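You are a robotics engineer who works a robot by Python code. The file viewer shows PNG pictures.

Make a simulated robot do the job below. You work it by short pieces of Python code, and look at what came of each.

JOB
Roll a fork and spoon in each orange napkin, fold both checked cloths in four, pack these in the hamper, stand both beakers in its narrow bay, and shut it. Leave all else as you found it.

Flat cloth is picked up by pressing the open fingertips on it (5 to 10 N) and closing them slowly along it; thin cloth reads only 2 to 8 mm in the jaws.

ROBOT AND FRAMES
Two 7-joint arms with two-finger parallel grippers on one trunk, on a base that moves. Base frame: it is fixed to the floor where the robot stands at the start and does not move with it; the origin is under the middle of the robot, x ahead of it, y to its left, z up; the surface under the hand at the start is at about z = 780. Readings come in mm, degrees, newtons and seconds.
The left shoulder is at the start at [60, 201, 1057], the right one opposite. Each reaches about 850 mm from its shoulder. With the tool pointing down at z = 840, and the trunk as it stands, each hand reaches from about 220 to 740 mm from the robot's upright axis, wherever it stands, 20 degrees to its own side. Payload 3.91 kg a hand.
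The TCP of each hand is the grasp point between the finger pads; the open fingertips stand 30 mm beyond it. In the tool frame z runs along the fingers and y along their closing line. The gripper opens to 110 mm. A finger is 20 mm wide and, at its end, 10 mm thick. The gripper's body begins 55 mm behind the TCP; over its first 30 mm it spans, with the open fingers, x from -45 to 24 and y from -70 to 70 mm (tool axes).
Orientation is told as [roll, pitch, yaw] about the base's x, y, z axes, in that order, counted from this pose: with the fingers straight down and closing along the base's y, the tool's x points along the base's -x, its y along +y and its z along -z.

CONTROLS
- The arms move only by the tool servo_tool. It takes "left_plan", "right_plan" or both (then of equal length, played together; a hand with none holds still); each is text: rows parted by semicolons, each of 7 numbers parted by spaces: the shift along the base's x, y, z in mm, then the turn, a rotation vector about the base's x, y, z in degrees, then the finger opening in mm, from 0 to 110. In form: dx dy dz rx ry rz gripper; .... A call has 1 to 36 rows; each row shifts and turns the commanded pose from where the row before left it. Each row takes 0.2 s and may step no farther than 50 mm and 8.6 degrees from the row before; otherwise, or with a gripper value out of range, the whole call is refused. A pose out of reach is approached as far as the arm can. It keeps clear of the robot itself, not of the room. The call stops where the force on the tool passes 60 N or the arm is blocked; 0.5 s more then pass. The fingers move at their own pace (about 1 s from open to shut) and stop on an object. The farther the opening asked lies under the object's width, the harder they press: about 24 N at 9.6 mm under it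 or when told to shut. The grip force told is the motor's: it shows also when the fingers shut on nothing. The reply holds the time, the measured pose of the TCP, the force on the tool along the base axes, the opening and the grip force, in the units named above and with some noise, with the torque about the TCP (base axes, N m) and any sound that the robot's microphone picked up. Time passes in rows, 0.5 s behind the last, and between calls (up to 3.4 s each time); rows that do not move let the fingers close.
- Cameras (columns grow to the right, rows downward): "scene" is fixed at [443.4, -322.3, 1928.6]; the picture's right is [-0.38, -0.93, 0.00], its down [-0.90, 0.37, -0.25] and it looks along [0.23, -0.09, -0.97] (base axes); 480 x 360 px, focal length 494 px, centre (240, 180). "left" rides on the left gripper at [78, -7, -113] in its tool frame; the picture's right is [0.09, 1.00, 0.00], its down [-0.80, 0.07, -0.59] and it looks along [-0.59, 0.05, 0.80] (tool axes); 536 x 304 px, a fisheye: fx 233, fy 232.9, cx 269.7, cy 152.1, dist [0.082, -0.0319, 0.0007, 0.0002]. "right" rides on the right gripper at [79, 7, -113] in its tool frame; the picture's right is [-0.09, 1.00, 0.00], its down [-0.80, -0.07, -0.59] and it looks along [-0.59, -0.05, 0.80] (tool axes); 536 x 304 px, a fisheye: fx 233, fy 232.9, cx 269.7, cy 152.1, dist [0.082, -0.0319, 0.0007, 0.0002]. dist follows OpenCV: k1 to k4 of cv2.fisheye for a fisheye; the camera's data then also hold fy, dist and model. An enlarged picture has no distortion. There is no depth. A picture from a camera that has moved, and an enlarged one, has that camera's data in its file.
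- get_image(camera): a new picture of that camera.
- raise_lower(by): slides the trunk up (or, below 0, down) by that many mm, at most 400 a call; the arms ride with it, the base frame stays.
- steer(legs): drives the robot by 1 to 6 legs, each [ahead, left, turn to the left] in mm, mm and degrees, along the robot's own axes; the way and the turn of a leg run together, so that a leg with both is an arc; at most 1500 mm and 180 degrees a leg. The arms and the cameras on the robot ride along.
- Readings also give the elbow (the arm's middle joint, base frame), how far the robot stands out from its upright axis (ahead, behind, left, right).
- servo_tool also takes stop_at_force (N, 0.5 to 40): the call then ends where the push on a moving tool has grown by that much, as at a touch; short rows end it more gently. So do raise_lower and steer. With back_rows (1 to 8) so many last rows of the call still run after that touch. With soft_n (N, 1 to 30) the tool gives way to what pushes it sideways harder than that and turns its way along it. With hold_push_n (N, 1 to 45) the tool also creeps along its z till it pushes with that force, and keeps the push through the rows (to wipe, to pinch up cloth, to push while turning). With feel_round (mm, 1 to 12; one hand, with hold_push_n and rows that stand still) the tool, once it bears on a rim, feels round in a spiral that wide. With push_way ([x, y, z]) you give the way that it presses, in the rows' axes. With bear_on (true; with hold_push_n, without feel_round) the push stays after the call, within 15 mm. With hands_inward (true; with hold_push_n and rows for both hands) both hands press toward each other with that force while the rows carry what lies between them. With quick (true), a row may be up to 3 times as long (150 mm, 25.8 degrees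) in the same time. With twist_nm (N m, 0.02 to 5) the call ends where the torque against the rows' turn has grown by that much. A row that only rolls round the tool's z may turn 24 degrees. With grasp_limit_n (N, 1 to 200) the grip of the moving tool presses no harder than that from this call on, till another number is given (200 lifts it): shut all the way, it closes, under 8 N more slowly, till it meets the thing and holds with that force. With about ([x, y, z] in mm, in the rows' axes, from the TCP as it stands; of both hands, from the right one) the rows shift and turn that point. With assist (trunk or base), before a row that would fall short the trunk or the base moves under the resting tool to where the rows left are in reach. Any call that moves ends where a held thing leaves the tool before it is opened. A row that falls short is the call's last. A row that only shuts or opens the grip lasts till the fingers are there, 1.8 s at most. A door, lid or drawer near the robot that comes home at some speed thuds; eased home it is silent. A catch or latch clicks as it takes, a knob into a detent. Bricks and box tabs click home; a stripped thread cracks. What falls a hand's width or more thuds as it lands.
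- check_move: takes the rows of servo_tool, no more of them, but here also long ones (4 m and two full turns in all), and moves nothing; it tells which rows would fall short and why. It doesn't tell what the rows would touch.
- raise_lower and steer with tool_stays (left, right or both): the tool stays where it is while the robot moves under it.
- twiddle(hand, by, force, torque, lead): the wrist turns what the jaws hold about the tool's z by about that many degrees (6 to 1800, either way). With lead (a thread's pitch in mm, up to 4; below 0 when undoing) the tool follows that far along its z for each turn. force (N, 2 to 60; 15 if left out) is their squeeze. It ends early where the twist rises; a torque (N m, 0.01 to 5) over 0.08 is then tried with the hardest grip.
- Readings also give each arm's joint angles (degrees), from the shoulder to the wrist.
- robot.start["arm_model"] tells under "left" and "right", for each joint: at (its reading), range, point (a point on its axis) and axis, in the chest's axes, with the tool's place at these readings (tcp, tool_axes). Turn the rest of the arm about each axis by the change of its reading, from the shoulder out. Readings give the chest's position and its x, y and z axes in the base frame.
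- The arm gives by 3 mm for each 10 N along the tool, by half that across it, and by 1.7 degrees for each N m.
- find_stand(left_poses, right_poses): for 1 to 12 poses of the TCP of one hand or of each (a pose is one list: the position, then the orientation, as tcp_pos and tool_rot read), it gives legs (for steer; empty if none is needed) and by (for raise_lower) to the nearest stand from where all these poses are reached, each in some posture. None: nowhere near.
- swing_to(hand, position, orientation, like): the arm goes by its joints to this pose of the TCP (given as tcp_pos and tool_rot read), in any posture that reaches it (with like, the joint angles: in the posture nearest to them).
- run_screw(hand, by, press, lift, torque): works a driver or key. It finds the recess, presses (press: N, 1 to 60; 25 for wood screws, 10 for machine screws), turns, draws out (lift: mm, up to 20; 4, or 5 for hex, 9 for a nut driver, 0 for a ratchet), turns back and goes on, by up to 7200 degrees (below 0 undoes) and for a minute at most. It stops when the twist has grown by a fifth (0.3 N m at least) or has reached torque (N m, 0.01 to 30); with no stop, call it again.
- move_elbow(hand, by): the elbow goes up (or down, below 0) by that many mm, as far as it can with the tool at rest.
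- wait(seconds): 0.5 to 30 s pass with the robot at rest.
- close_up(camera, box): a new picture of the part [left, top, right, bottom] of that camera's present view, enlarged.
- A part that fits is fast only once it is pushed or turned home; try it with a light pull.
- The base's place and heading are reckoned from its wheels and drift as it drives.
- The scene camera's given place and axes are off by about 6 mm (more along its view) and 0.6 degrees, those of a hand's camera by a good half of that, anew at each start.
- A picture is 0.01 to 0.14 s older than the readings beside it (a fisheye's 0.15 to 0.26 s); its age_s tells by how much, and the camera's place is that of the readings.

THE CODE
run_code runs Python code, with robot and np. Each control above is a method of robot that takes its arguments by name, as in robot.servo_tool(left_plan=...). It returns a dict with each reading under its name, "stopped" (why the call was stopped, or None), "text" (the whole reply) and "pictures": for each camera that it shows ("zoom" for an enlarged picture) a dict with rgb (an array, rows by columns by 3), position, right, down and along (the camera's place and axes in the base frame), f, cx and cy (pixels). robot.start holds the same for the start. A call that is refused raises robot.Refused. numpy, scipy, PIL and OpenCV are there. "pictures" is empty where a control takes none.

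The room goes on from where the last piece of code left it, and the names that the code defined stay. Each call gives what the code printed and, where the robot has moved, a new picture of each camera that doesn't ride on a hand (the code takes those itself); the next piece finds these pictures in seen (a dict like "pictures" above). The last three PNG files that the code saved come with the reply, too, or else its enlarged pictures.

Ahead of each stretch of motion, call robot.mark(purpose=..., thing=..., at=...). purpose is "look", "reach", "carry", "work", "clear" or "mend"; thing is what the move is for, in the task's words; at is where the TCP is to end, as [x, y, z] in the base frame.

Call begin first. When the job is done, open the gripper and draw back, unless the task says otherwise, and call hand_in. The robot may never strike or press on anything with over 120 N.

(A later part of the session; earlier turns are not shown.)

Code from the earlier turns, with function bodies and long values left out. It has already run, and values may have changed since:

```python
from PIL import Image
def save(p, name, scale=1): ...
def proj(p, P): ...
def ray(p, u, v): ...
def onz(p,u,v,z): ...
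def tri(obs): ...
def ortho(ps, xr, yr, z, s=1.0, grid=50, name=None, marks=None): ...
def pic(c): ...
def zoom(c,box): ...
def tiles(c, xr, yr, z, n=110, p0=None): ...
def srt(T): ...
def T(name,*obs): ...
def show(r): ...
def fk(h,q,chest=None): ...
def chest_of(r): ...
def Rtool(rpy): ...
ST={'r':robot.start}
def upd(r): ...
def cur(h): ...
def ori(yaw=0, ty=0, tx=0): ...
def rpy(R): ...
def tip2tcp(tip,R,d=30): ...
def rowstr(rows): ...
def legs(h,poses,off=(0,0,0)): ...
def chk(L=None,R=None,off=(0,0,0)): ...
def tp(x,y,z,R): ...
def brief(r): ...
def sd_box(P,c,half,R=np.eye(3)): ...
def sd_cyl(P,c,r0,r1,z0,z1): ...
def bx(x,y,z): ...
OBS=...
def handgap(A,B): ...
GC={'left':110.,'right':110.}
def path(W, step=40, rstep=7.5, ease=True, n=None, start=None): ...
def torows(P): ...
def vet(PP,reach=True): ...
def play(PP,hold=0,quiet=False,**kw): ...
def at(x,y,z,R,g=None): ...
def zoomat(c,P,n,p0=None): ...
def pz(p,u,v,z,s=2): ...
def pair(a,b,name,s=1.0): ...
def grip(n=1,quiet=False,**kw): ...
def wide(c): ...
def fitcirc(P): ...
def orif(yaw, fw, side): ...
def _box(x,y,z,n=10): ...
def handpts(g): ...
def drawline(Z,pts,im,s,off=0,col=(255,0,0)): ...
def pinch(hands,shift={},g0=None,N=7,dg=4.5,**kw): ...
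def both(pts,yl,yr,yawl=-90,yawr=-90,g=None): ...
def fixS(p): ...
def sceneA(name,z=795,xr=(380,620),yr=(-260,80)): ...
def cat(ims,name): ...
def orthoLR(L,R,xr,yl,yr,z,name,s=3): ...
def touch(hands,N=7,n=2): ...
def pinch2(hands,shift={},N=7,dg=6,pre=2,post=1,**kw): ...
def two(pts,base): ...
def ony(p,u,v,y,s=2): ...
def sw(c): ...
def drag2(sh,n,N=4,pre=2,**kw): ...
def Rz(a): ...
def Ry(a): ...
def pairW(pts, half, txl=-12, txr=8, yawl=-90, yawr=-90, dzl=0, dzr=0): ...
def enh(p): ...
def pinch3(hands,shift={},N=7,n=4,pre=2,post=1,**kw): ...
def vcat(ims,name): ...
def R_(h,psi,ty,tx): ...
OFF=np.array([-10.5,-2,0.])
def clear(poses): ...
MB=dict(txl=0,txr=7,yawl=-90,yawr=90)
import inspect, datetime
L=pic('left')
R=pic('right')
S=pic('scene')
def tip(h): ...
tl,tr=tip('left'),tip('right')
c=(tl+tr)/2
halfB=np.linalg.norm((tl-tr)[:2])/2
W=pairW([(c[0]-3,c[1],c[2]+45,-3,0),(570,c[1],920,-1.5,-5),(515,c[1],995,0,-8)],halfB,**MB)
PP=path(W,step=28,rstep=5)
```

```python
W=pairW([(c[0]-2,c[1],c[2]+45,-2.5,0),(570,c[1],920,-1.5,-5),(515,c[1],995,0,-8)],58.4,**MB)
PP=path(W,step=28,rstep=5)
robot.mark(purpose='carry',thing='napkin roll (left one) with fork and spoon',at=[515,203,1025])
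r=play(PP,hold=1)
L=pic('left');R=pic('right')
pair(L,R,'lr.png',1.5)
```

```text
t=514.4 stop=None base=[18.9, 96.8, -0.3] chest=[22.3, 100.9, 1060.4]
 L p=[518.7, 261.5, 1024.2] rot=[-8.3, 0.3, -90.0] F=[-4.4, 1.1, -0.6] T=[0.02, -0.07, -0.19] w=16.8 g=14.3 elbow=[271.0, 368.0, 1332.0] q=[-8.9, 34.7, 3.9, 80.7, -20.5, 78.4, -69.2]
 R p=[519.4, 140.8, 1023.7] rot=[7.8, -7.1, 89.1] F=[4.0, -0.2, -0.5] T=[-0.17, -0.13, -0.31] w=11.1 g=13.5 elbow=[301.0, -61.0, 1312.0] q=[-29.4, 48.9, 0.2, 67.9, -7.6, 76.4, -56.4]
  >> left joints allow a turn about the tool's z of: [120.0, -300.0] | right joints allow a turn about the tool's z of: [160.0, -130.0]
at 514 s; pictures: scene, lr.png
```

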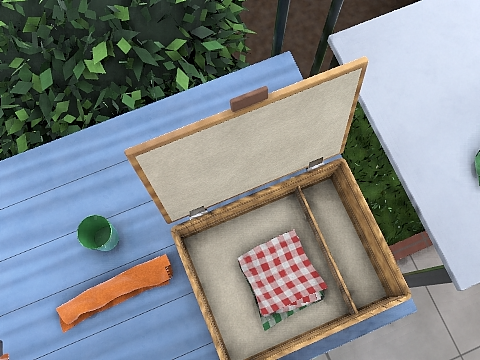

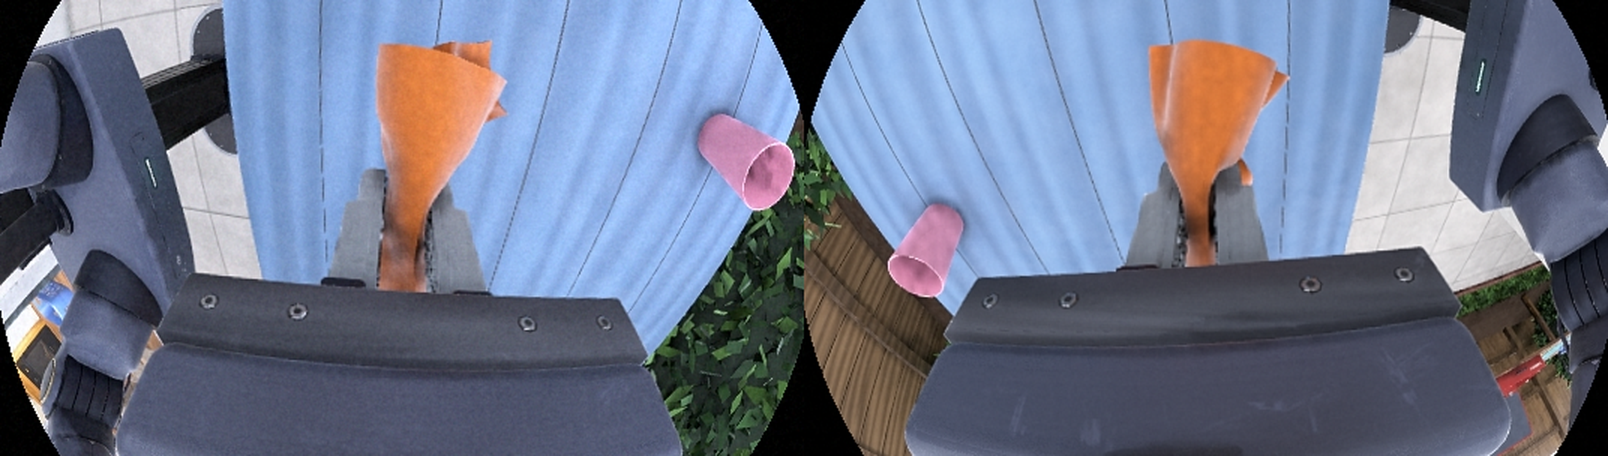

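```python
for by in (-240,-280):
    dy=by-96.8
    pts=[(515,-413-dy,990,0,-15),(505,-413-dy,880,0,-15),(535,-413-dy,845,0,-5),(560,-413-dy,830,0,6),(585,-413-dy,812,0,19),(604,-413-dy,801,0,28)]
    W=pairW(pts,58.4,**MB); PP=path(W,step=45,rstep=8)
    print(by,len(PP['left']),robot.check_move(**{h+'_plan':rowstr(torows(P)[:36]) for h,P in PP.items()})['text'])
```

```text
-240 17 every row is in reach
-280 16 every row is in reach
at 518 s; pictures: scene
```

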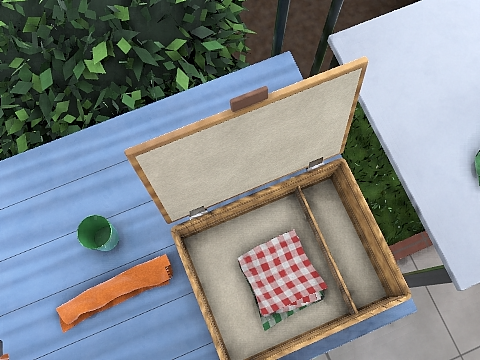

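```python
robot.mark(purpose='carry',thing='napkin roll (left one) to the hamper',at=[515,-145,1025])
r=upd(robot.steer(legs=[[0,-347,0]])); brief(r)
L=pic('left');R=pic('right');S=pic('scene')
pair(L,R,'lr.png',1.5)
save(S,'s.png',2)
print(tip('left'),tip('right'))
```

```text
t=530.3 stop=None base=[12.1, -254.1, -0.9] chest=[18.7, -251.9, 1060.4]
 L p=[516.2, -96.3, 1024.0] rot=[-8.3, 0.4, -90.5] F=[-4.4, 1.1, -0.3] T=[0.06, -0.09, -0.17] w=16.5 g=14.7 elbow=[270.0, 13.0, 1332.0] q=[-8.9, 34.7, 3.9, 80.8, -20.5, 78.4, -69.1]
 R p=[515.9, -217.1, 1023.7] rot=[7.9, -7.1, 88.5] F=[3.7, -0.9, -0.7] T=[-0.12, -0.12, -0.3] w=11.1 g=14.0 elbow=[296.0, -416.0, 1312.0] q=[-29.4, 48.9, 0.2, 67.9, -7.6, 76.4, -56.4]
[511.9 -96.1 994.3] [ 511.9 -213.3  994.2]
at 530 s; pictures: scene, lr.png, s.png
```

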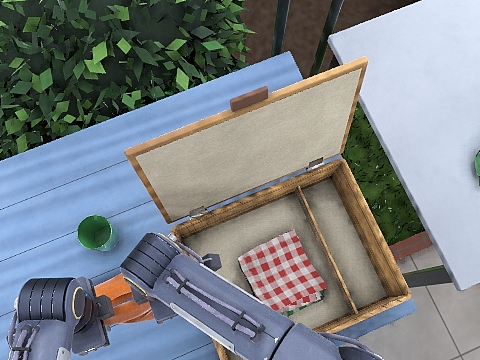

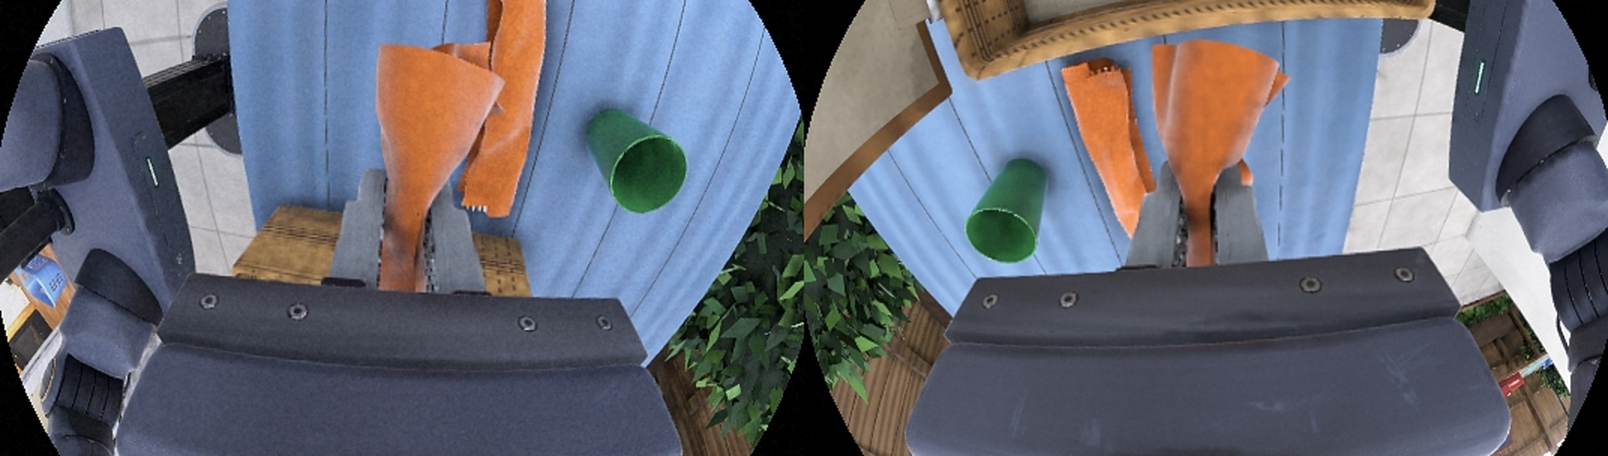

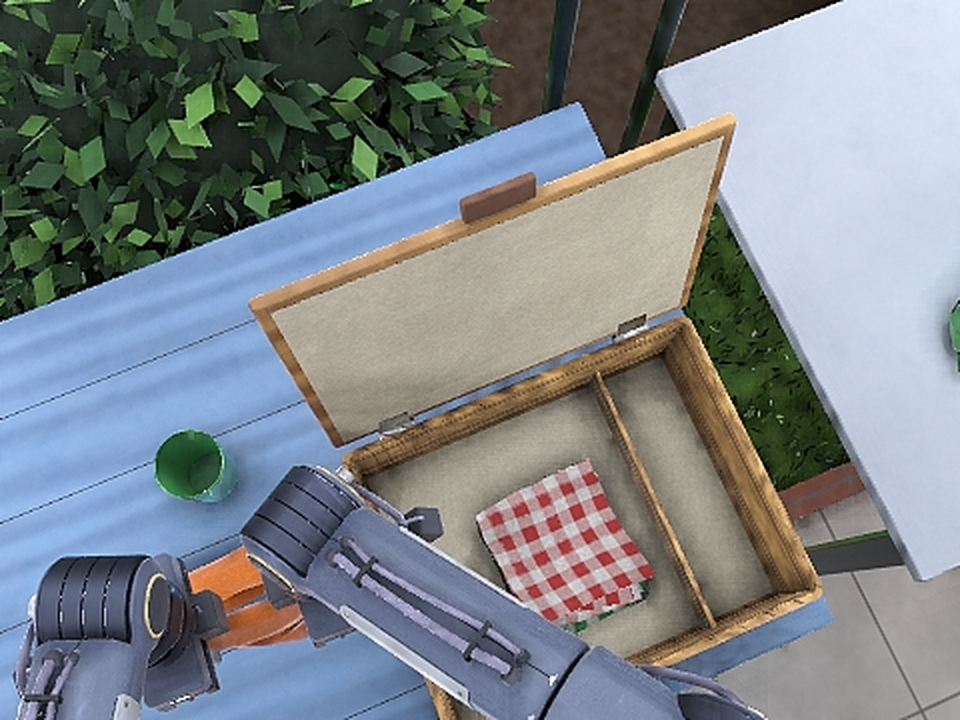

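```python
ortho([R],(280,780),(-360,0),908,2.0,grid=20,name='oR.png')
ortho([L],(280,780),(-360,0),908,2.0,grid=20,name='oL.png')
T_=[fixS(zoom('scene',b)) for b in ([150,140,290,260],[270,140,420,260],[150,240,290,360],[270,240,420,360])]
ortho(T_,(280,780),(-700,-200),908,2.0,grid=20,name='oS.png')
```

```text
at 534 s; pictures: oR.png, oL.png, oS.png
```

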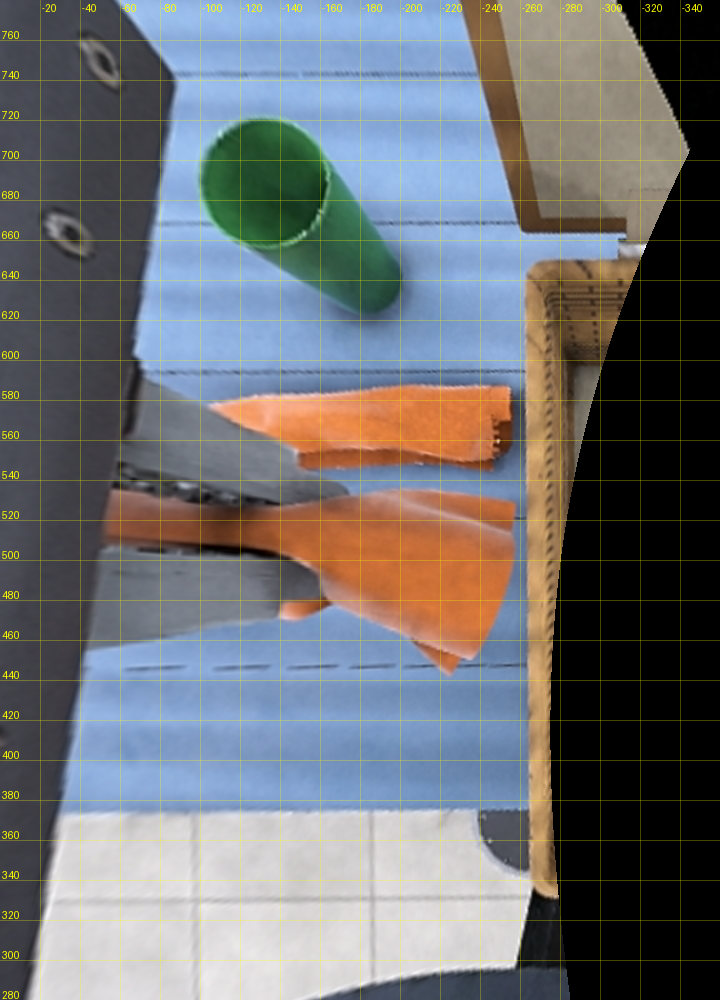

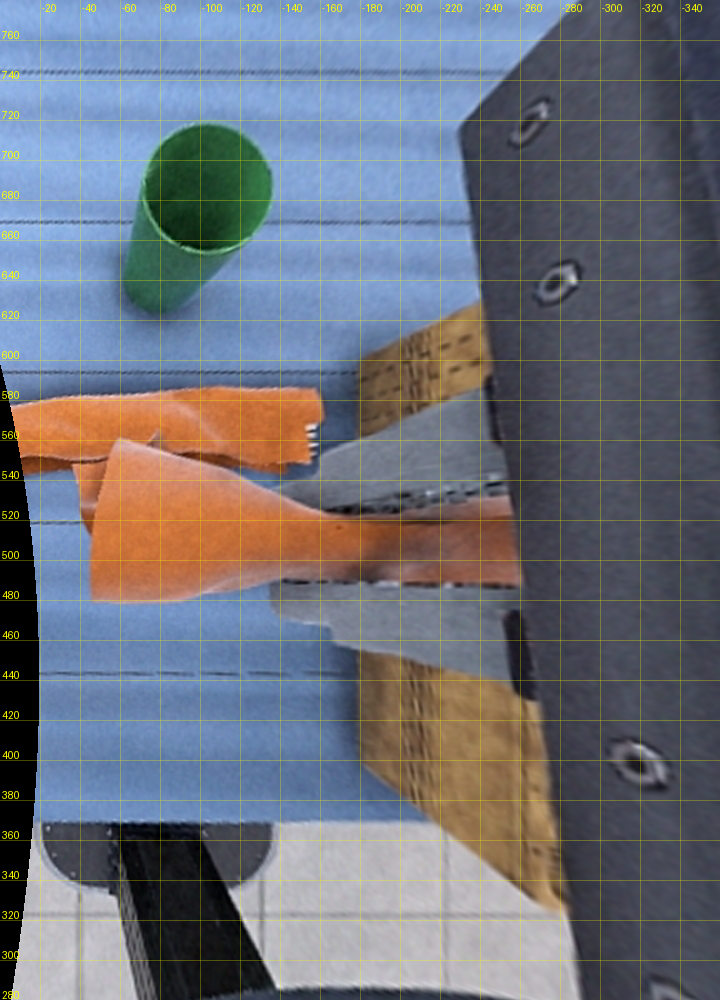

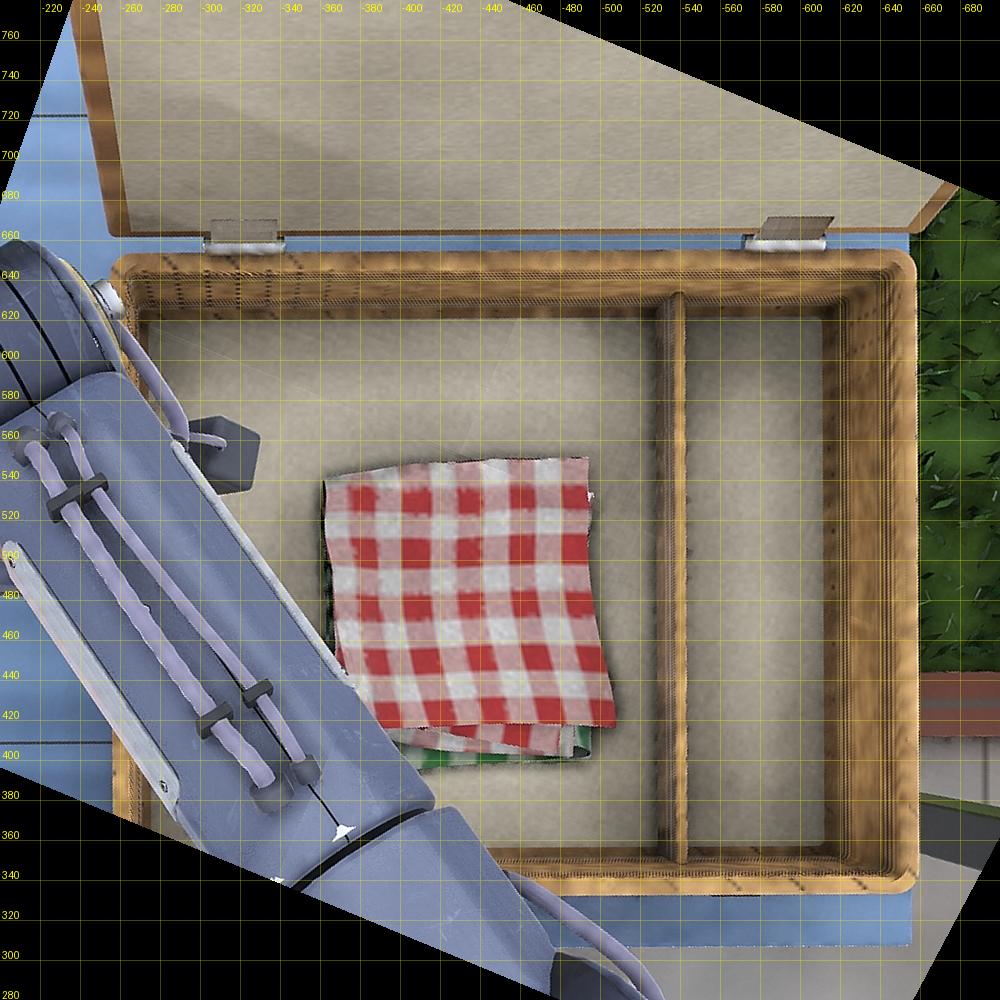

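```python
W=pairW([(512,-300,996,0,-11),(505,-415,985,0,-15)],58.5,**MB); PP=path(W,step=35,rstep=6)
vet(PP)
robot.mark(purpose='carry',thing='napkin roll (left one) into the hamper',at=[513,-415,1014])
r=play(PP,hold=1)
L=pic('left');R=pic('right');S=pic('scene')
pair(L,R,'lr.png',1.5)
orthoLR(L,R,(320,680),(-420,-220),(-640,-440),908,'o.png',s=2.5)
print(tip('left'),tip('right'))
```

```text
left 9 rows; clearance {}
right 9 rows; clearance {}
hand gap 22
every row is in reach
t=538.0 stop=None base=[12.1, -253.9, -0.9] chest=[18.8, -252.8, 1060.4]
 L p=[511.4, -357.1, 1014.3] rot=[-15.1, 0.2, -90.2] F=[-3.1, 1.2, -0.1] T=[0.02, -0.01, -0.1] w=16.2 g=13.9 elbow=[336.0, -145.9, 1259.0] q=[-30.8, 62.7, 8.9, 49.1, -14.3, 92.8, -47.6]
 R p=[513.2, -478.3, 1013.7] rot=[15.0, -6.7, 87.6] F=[2.7, -0.5, -0.8] T=[-0.19, -0.13, -0.25] w=10.8 g=12.5 elbow=[272.0, -538.0, 1321.0] q=[-3.7, 36.4, -3.3, 75.4, -10.5, 83.5, -83.5]
  >> left joints allow a turn about the tool's z of: [140.0, -240.0] | right joints allow a turn about the tool's z of: [160.0, -100.0]
[ 503.6 -357.   985.3] [ 505.6 -474.6  984.9]
at 538 s; pictures: scene, lr.png, o.png
```

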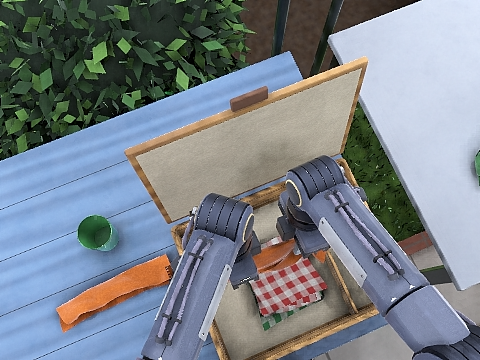

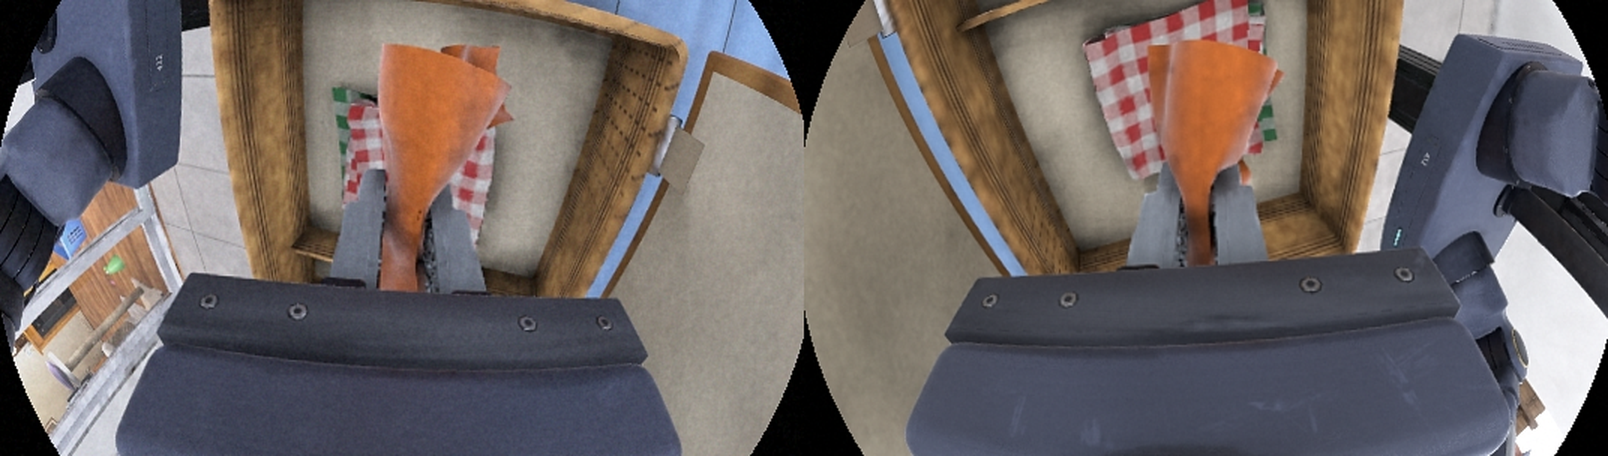

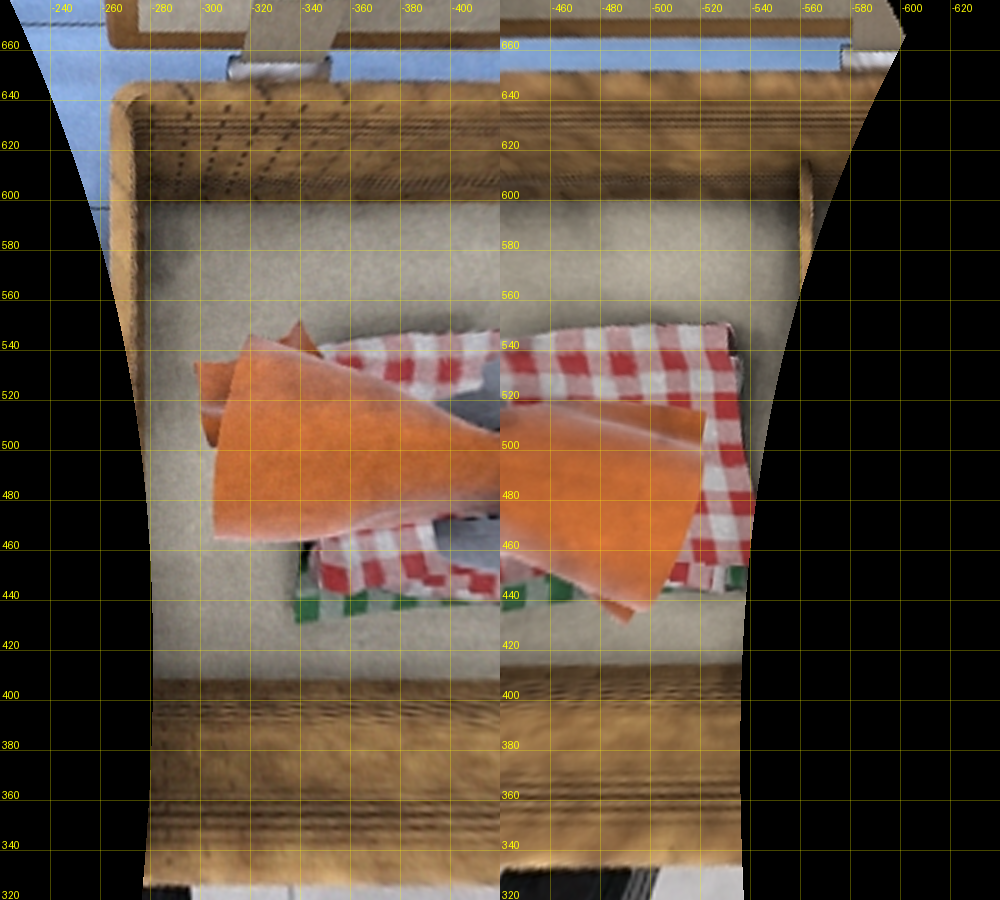

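```python
OFF=np.array([-11.,-6.,0.])
pts=[(500,-416,905,0,-15),(506,-416,870,0,-13),(535,-416,843,0,-3),(562,-416,828,0,9),(585,-416,812,0,21),(602,-416,802,0,29)]
W=pairW(pts,58.5,**MB); PP=path(W,step=22,rstep=5)
vet(PP)
for h in PP:
    print(h,[ (np.round(p+30*R[:,2]).astype(int).tolist()) for p,R,g in PP[h]])
for i in range(len(PP['left'])): print(i,clear([PP['left'][i]]),clear([PP['right'][i]]))
```

```text
left 15 rows; clearance {'wallL': (-5, 15), 'wallF': (19, 15), 'lid': (40, 15)}
right 15 rows; clearance {'wallF': (18, 15), 'lid': (40, 15)}
hand gap 22
every row is in reach
left [[504, -357, 985], [502, -357, 974], [501, -357, 952], [500, -357, 930], [500, -357, 909], [502, -358, 887], [508, -358, 866], [522, -358, 852], [536, -358, 842], [548, -358, 836], [558, -358, 830], [568, -358, 824], [577, -358, 817], [587, -358, 811], [597, -358, 805], [602, -358, 802]]
right [[506, -475, 985], [503, -475, 973], [501, -475, 952], [500, -475, 930], [500, -475, 909], [502, -474, 887], [508, -474, 866], [522, -474, 852], [536, -474, 842], [548, -474, 836], [558, -474, 830], [568, -474, 824], [577, -474, 817], [587, -474, 811], [597, -474, 805], [602, -474, 802]]
0 {} {}
1 {} {}
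2 {} {}
3 {} {}
4 {} {}
5 {} {}
6 {} {}
7 {'wallF': (44, 0)} {'wallF': (43, 0)}
8 {'wallF': (36, 0)} {'wallF': (35, 0)}
9 {'wallF': (32, 0)} {'wallF': (30, 0)}
10 {'wallF': (29, 0)} {'wallF': (27, 0)}
11 {'wallL': (36, 0), 'wallF': (26, 0), 'lid': (43, 0)} {'wallF': (24, 0), 'lid': (42, 0)}
12 {'wallL': (24, 0), 'wallF': (24, 0), 'lid': (43, 0)} {'wallF': (22, 0), 'lid': (42, 0)}
13 {'wallL': (12, 0), 'wallF': (22, 0), 'lid': (42, 0)} {'wallF': (20, 0), 'lid': (41, 0)}
14 {'wallL': (-1, 0), 'wallF': (20, 0), 'lid': (41, 0)} {'wallF': (18, 0), 'lid': (40, 0)}
15 {'wallL': (-5, 0), 'wallF': (19, 0), 'lid': (40, 0)} {'wallF': (18, 0), 'lid': (40, 0)}
at 539 s; pictures: scene
```

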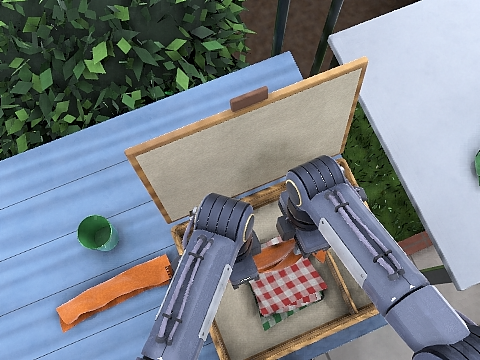

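```python
pts=[(500,-415,905,0,-15),(506,-415,870,0,-13),(535,-415,843,0,-2),(560,-415,828,0,9),(582,-415,812,0,19),(598,-415,802,0,25)]
W=pairW(pts,58.4,txl=4,txr=11,yawl=-90,yawr=90,dzl=4,dzr=-3); PP=path(W,step=22,rstep=5)
vet(PP)
for i in range(len(PP['left'])): print(i,clear([PP['left'][i]]),clear([PP['right'][i]]))
```

```text
left 15 rows; clearance {'wallL': (8, 15), 'wallF': (15, 15), 'lid': (36, 15)}
right 15 rows; clearance {'wallF': (13, 15), 'lid': (38, 15)}
hand gap 22
every row is in reach
0 {} {}
1 {} {}
2 {} {}
3 {} {}
4 {} {}
5 {} {}
6 {} {}
7 {} {}
8 {'wallF': (43, 0)} {'wallF': (39, 0)}
9 {'wallF': (38, 0)} {'wallF': (34, 0)}
10 {'wallF': (34, 0)} {'wallF': (29, 0)}
11 {'wallF': (31, 0)} {'wallF': (26, 0)}
12 {'wallL': (41, 0), 'wallF': (27, 0), 'lid': (44, 0)} {'wallF': (22, 0), 'lid': (43, 0)}
13 {'wallL': (28, 0), 'wallF': (23, 0), 'lid': (41, 0)} {'wallF': (20, 0), 'lid': (41, 0)}
14 {'wallL': (15, 0), 'wallF': (18, 0), 'lid': (38, 0)} {'wallF': (16, 0), 'lid': (39, 0)}
15 {'wallL': (8, 0), 'wallF': (15, 0), 'lid': (36, 0)} {'wallF': (13, 0), 'lid': (38, 0)}
at 539 s; pictures: scene
```

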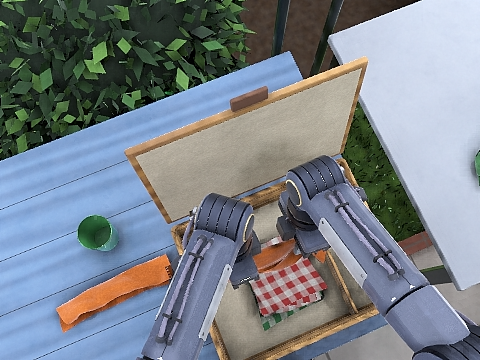

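```python
robot.mark(purpose='carry',thing='napkin roll (left one) onto the hamper floor',at=[585,-415,829])
r=play({h:P[:13] for h,P in PP.items()},quiet=True)
if not r['stopped']:
    r=play({h:P[12:] for h,P in PP.items()},stop_at_force=10)
L=pic('left');R=pic('right');S=zoom('scene',[170,150,400,340])
pair(L,R,'lr.png',1.5); save(S,'s.png',2)
print(tip('left'),tip('right'))
```

```text
t=543.3 stop=None base=[12.1, -253.9, -0.9] chest=[18.7, -253.0, 1060.2]
 L p=[585.7, -358.6, 832.1] rot=[24.6, 3.3, -88.7] F=[-4.2, 0.4, -1.9] T=[0.07, -0.01, -0.08] w=16.2 g=12.3 elbow=[321.0, -219.0, 1227.0] q=[-40.9, 72.7, -12.9, 71.5, -37.9, 35.8, -24.3]
 R p=[586.2, -479.1, 828.1] rot=[-25.5, -9.9, 94.6] F=[2.5, 0.1, 3.3] T=[-0.03, -0.09, -0.4] w=11.7 g=14.2 elbow=[319.0, -570.0, 1262.0] q=[8.3, 47.7, -1.2, 96.7, -12.6, 10.4, -94.8]
  >> left joints allow a turn about the tool's z of: [160.0, -250.0] | right joints allow a turn about the tool's z of: [160.0, -120.0]
[ 598.1 -356.7  804.9] [ 598.7 -473.4  801.4]
at 543 s; pictures: scene, lr.png, s.png
```

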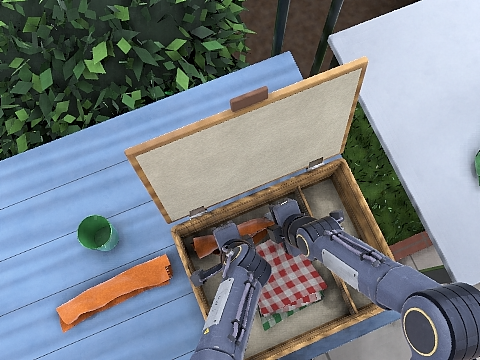

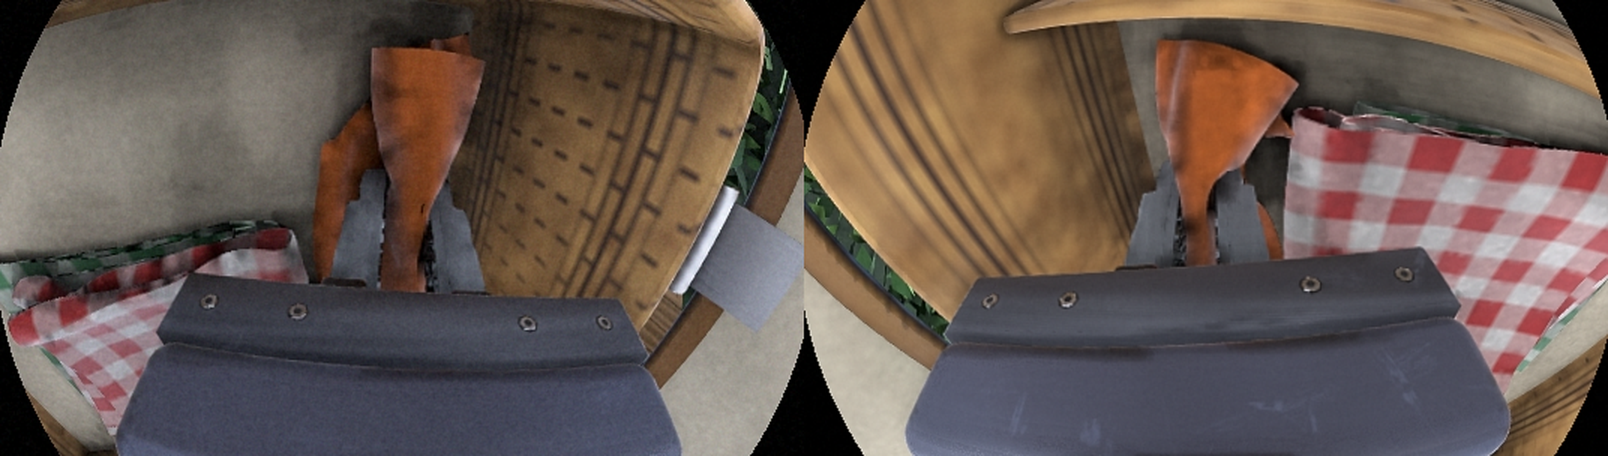

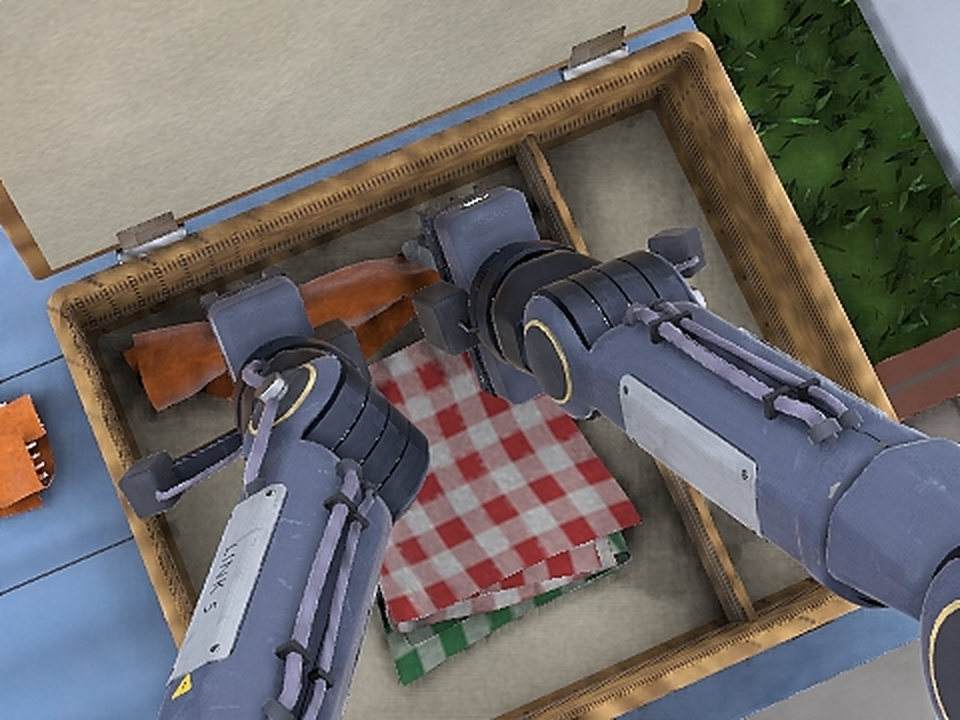

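```python
robot.mark(purpose='clear',thing='napkin roll (left one)',at=[535,-415,945])
r=grip(2,quiet=True,left=25,right=22,grasp_limit_n=200)
print(cur('left')[2],cur('right')[2])
pts=[(590,-415,815,0,25),(574,-415,838,0,22),(555,-415,875,0,15),(540,-415,915,0,8)]
W=pairW(pts,58.4,txl=4,txr=11,yawl=-90,yawr=90,dzl=4,dzr=-3); PP=path(W,step=16,rstep=5)
vet(PP,reach=False)
r=play(PP)
L=pic('left');R=pic('right');S=zoom('scene',[170,150,400,340])
pair(L,R,'lr.png',1.5); save(S,'s.png',1)
```

```text
24.9 21.9
left 10 rows; clearance {'wallL': (6, 0), 'wallF': (15, 0), 'lid': (36, 0)}
right 10 rows; clearance {'wallF': (12, 0), 'lid': (36, 0)}
hand gap 22
t=548.3 stop=None base=[12.1, -253.9, -0.9] chest=[18.6, -252.9, 1060.1]
 L p=[537.2, -359.0, 950.3] rot=[8.4, 4.2, -89.8] F=[-0.6, -0.6, -0.3] T=[0.09, -0.08, 0.01] w=24.9 g=0.1 elbow=[308.0, -166.0, 1281.0] q=[-37.9, 60.0, -1.1, 67.3, -26.4, 63.5, -39.2]
 R p=[535.0, -478.5, 938.8] rot=[-8.2, -10.7, 91.3] F=[-0.2, 0.5, -0.1] T=[-0.08, -0.02, -0.02] w=21.9 g=0.1 elbow=[256.0, -560.0, 1324.0] q=[2.0, 33.2, -1.7, 94.2, -10.9, 44.6, -89.0]
  >> left joints allow a turn about the tool's z of: [150.0, -250.0] | right joints allow a turn about the tool's z of: [170.0, -110.0]
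at 548 s; pictures: scene, lr.png, s.png
```

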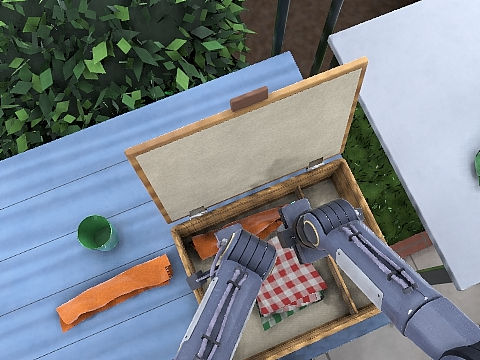

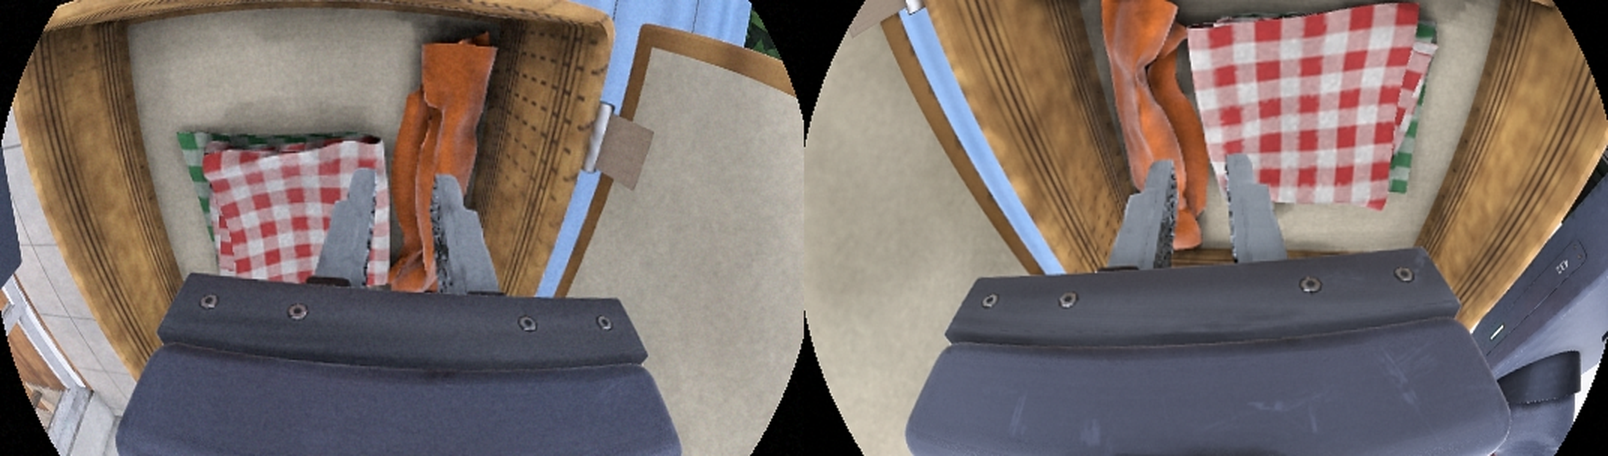

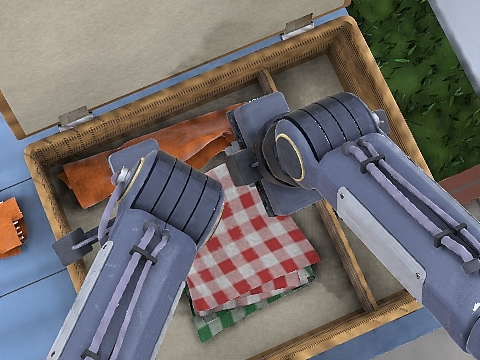

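```python
zl=zoom('left',[200,10,400,200]); zr=zoom('right',[150,0,350,190])
pair(zl,zr,'z.png',1.6)
ortho([zl],(520,660),(-560,-260),800,3.5,grid=20,name='oL.png')
ortho([zr],(520,660),(-560,-260),800,3.5,grid=20,name='oR.png')
```

```text
at 548 s; pictures: z.png, oL.png, oR.png
```

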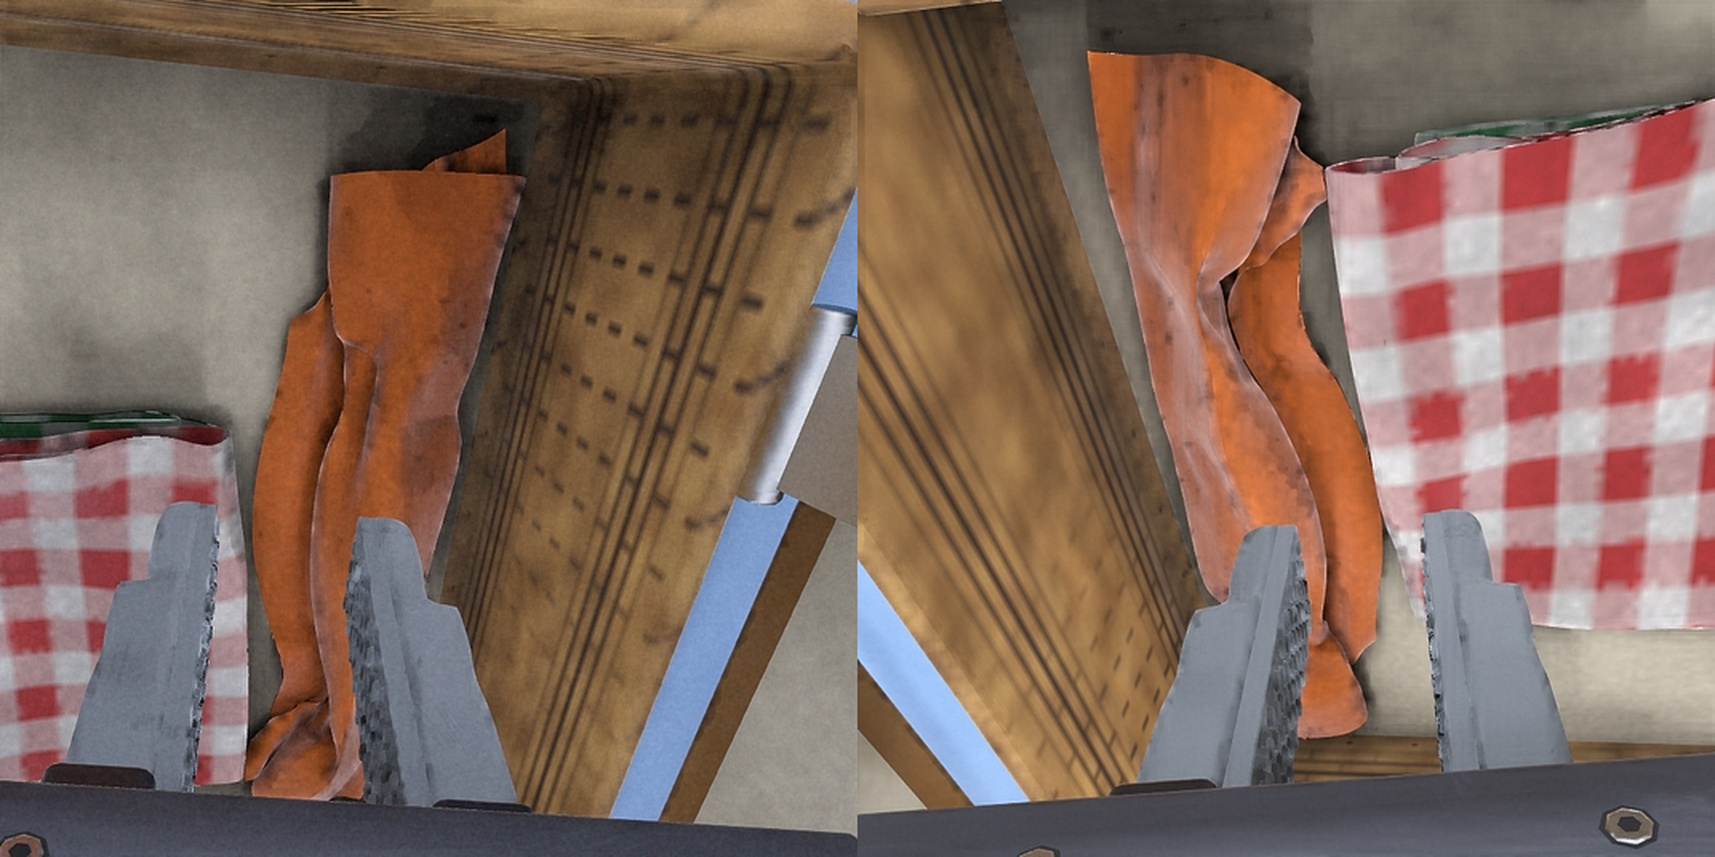

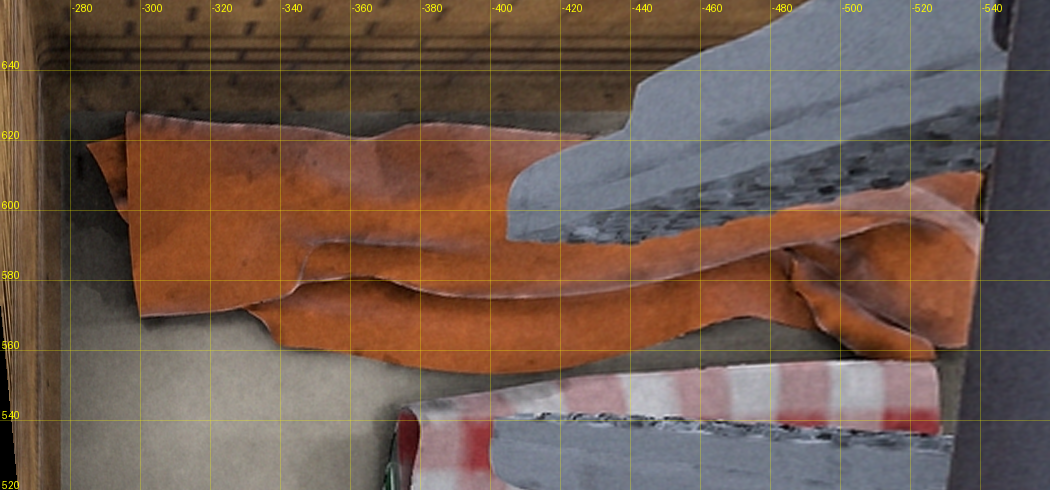

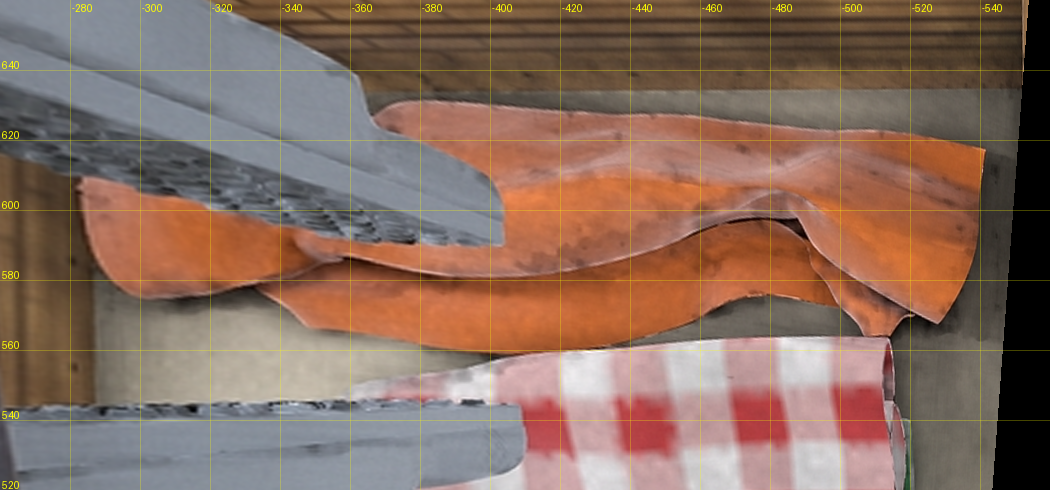

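```python
T_=[fixS(zoom('scene',b)) for b in ([40,250,140,325],[100,240,200,315],[40,285,140,360],[60,200,160,275])]
ortho(T_,(520,780),(-280,80),792,3.0,grid=20,name='oS.png')
txl,txr=-9,0
W={'left':[at(540,-335,965,R_('left',0,4,0),40),at(565,-180,965,R_('left',0,0,-6),60),at(588,-42,880,R_('left',0,0,-9),60)],
   'right':[at(540,-452,960,R_('right',0,4,8),40),at(565,-296,965,R_('right',0,0,3),60),at(588,-156,905,R_('right',0,0,0),60)]}
PP=path(W,step=42,rstep=7); vet(PP)
```

```text
left 11 rows; clearance {}
right 11 rows; clearance {'lid': (38, 8)}
hand gap 20
every row is in reach
at 548 s; pictures: scene, oS.png
```

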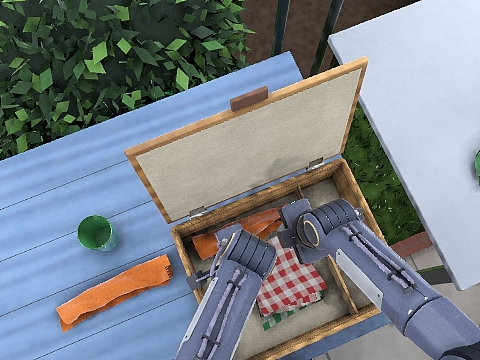

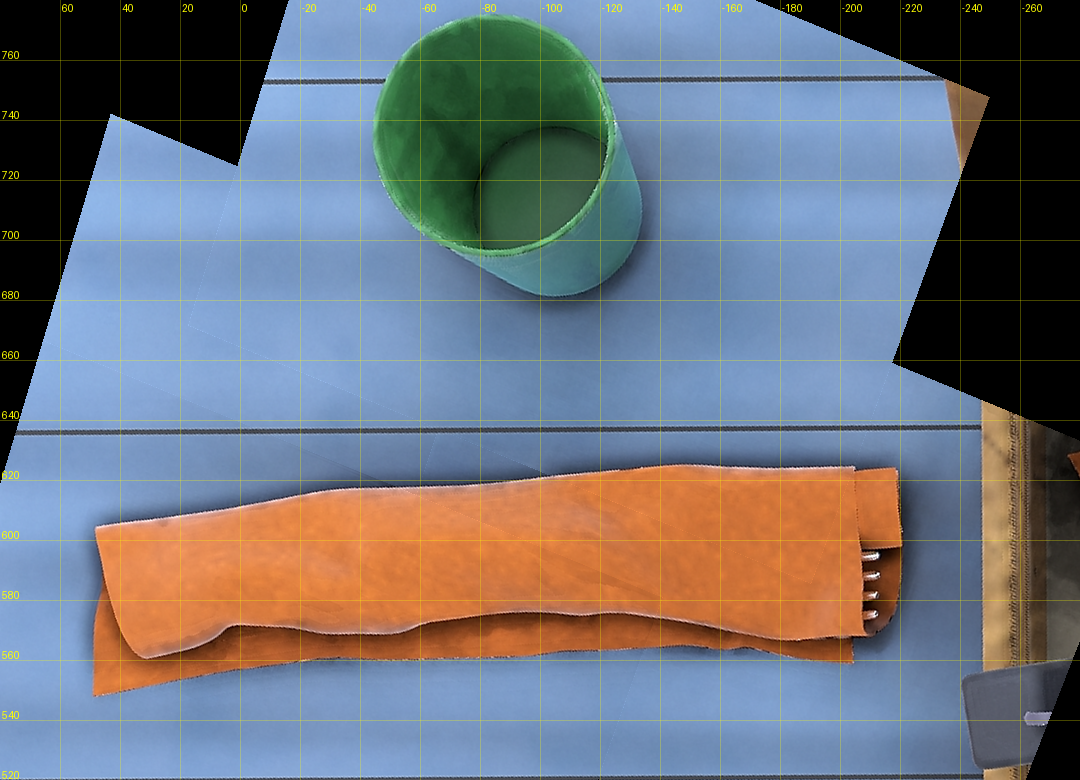

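```python
W={'left':[at(540,-338,962,R_('left',0,4,0),40),at(565,-165,962,R_('left',2,0,-6),60),at(583,-62,915,R_('left',3,0,-9),60),at(586,-46,860,R_('left',3,0,-9),60)],
   'right':[at(540,-455,957,R_('right',0,4,8),40),at(568,-281,962,R_('right',2,0,3),60),at(589,-174,915,R_('right',3,0,0),60),at(592,-157,860,R_('right',3,0,0),60)]}
PP=path(W,step=42,rstep=7); vet(PP)
robot.mark(purpose='reach',thing='napkin roll (right one) with fork and spoon',at=[589,-101,890])
r=play(PP,hold=1)
L=pic('left');R=pic('right');S=zoom('scene',[170,150,400,340])
pair(L,R,'lr.png',1.5); save(S,'s.png',2)
ortho([L],(530,660),(-240,70),792,3.2,grid=20,name='oL.png',marks=[tip('left')])
ortho([R],(530,660),(-240,70),792,3.2,grid=20,name='oR.png',marks=[tip('right')])
vcat([Image.open('oL.png'),Image.open('oR.png')],'o.png')
save(S,'s.png',2); pair(L,R,'lr.png',1.5)
```

```text
left 11 rows; clearance {}
right 11 rows; clearance {'lid': (38, 7), 'green': (38, 11)}
hand gap 20
every row is in reach
t=551.7 stop=None base=[12.1, -253.9, -0.9] chest=[19.1, -250.9, 1060.7]
 L p=[586.6, -41.5, 889.9] rot=[-0.1, -9.3, -86.7] F=[-0.7, -0.6, -0.1] T=[0.1, -0.11, 0.02] w=58.2 g=0.1 elbow=[328.0, 48.0, 1267.0] q=[6.1, 47.4, 3.5, 78.0, -16.5, 54.3, -80.2]
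 R p=[591.6, -157.4, 889.7] rot=[0.2, -0.3, 93.0] F=[-0.4, 0.6, 0.2] T=[-0.1, -0.05, 0.0] w=58.8 g=0.1 elbow=[354.0, -333.0, 1205.0] q=[-30.9, 74.2, -2.2, 47.3, -15.9, 69.5, -56.7]
  >> left joints allow a turn about the tool's z of: [110.0, -160.0] | right joints allow a turn about the tool's z of: [250.0, -120.0]
Traceback (most recent call last):
  File "code201", line 10, in <module>
    vcat([Image.open('oL.png'),Image.open('oR.png')],'o.png')
    ~~~~^^^^^^^^^^^^^^^^^^^^^^^^^^^^^^^^^^^^^^^^^^^^^^^^^^^^^
  File "code130", line 8, in vcat
    ims=[Image.open(i).copy() for i in ims]
         ~~~~~~~~~~^^^
AttributeError: 'PngImageFile' object has no attribute 'read'
at 552 s; pictures: scene, s.png, oL.png, oR.png
```

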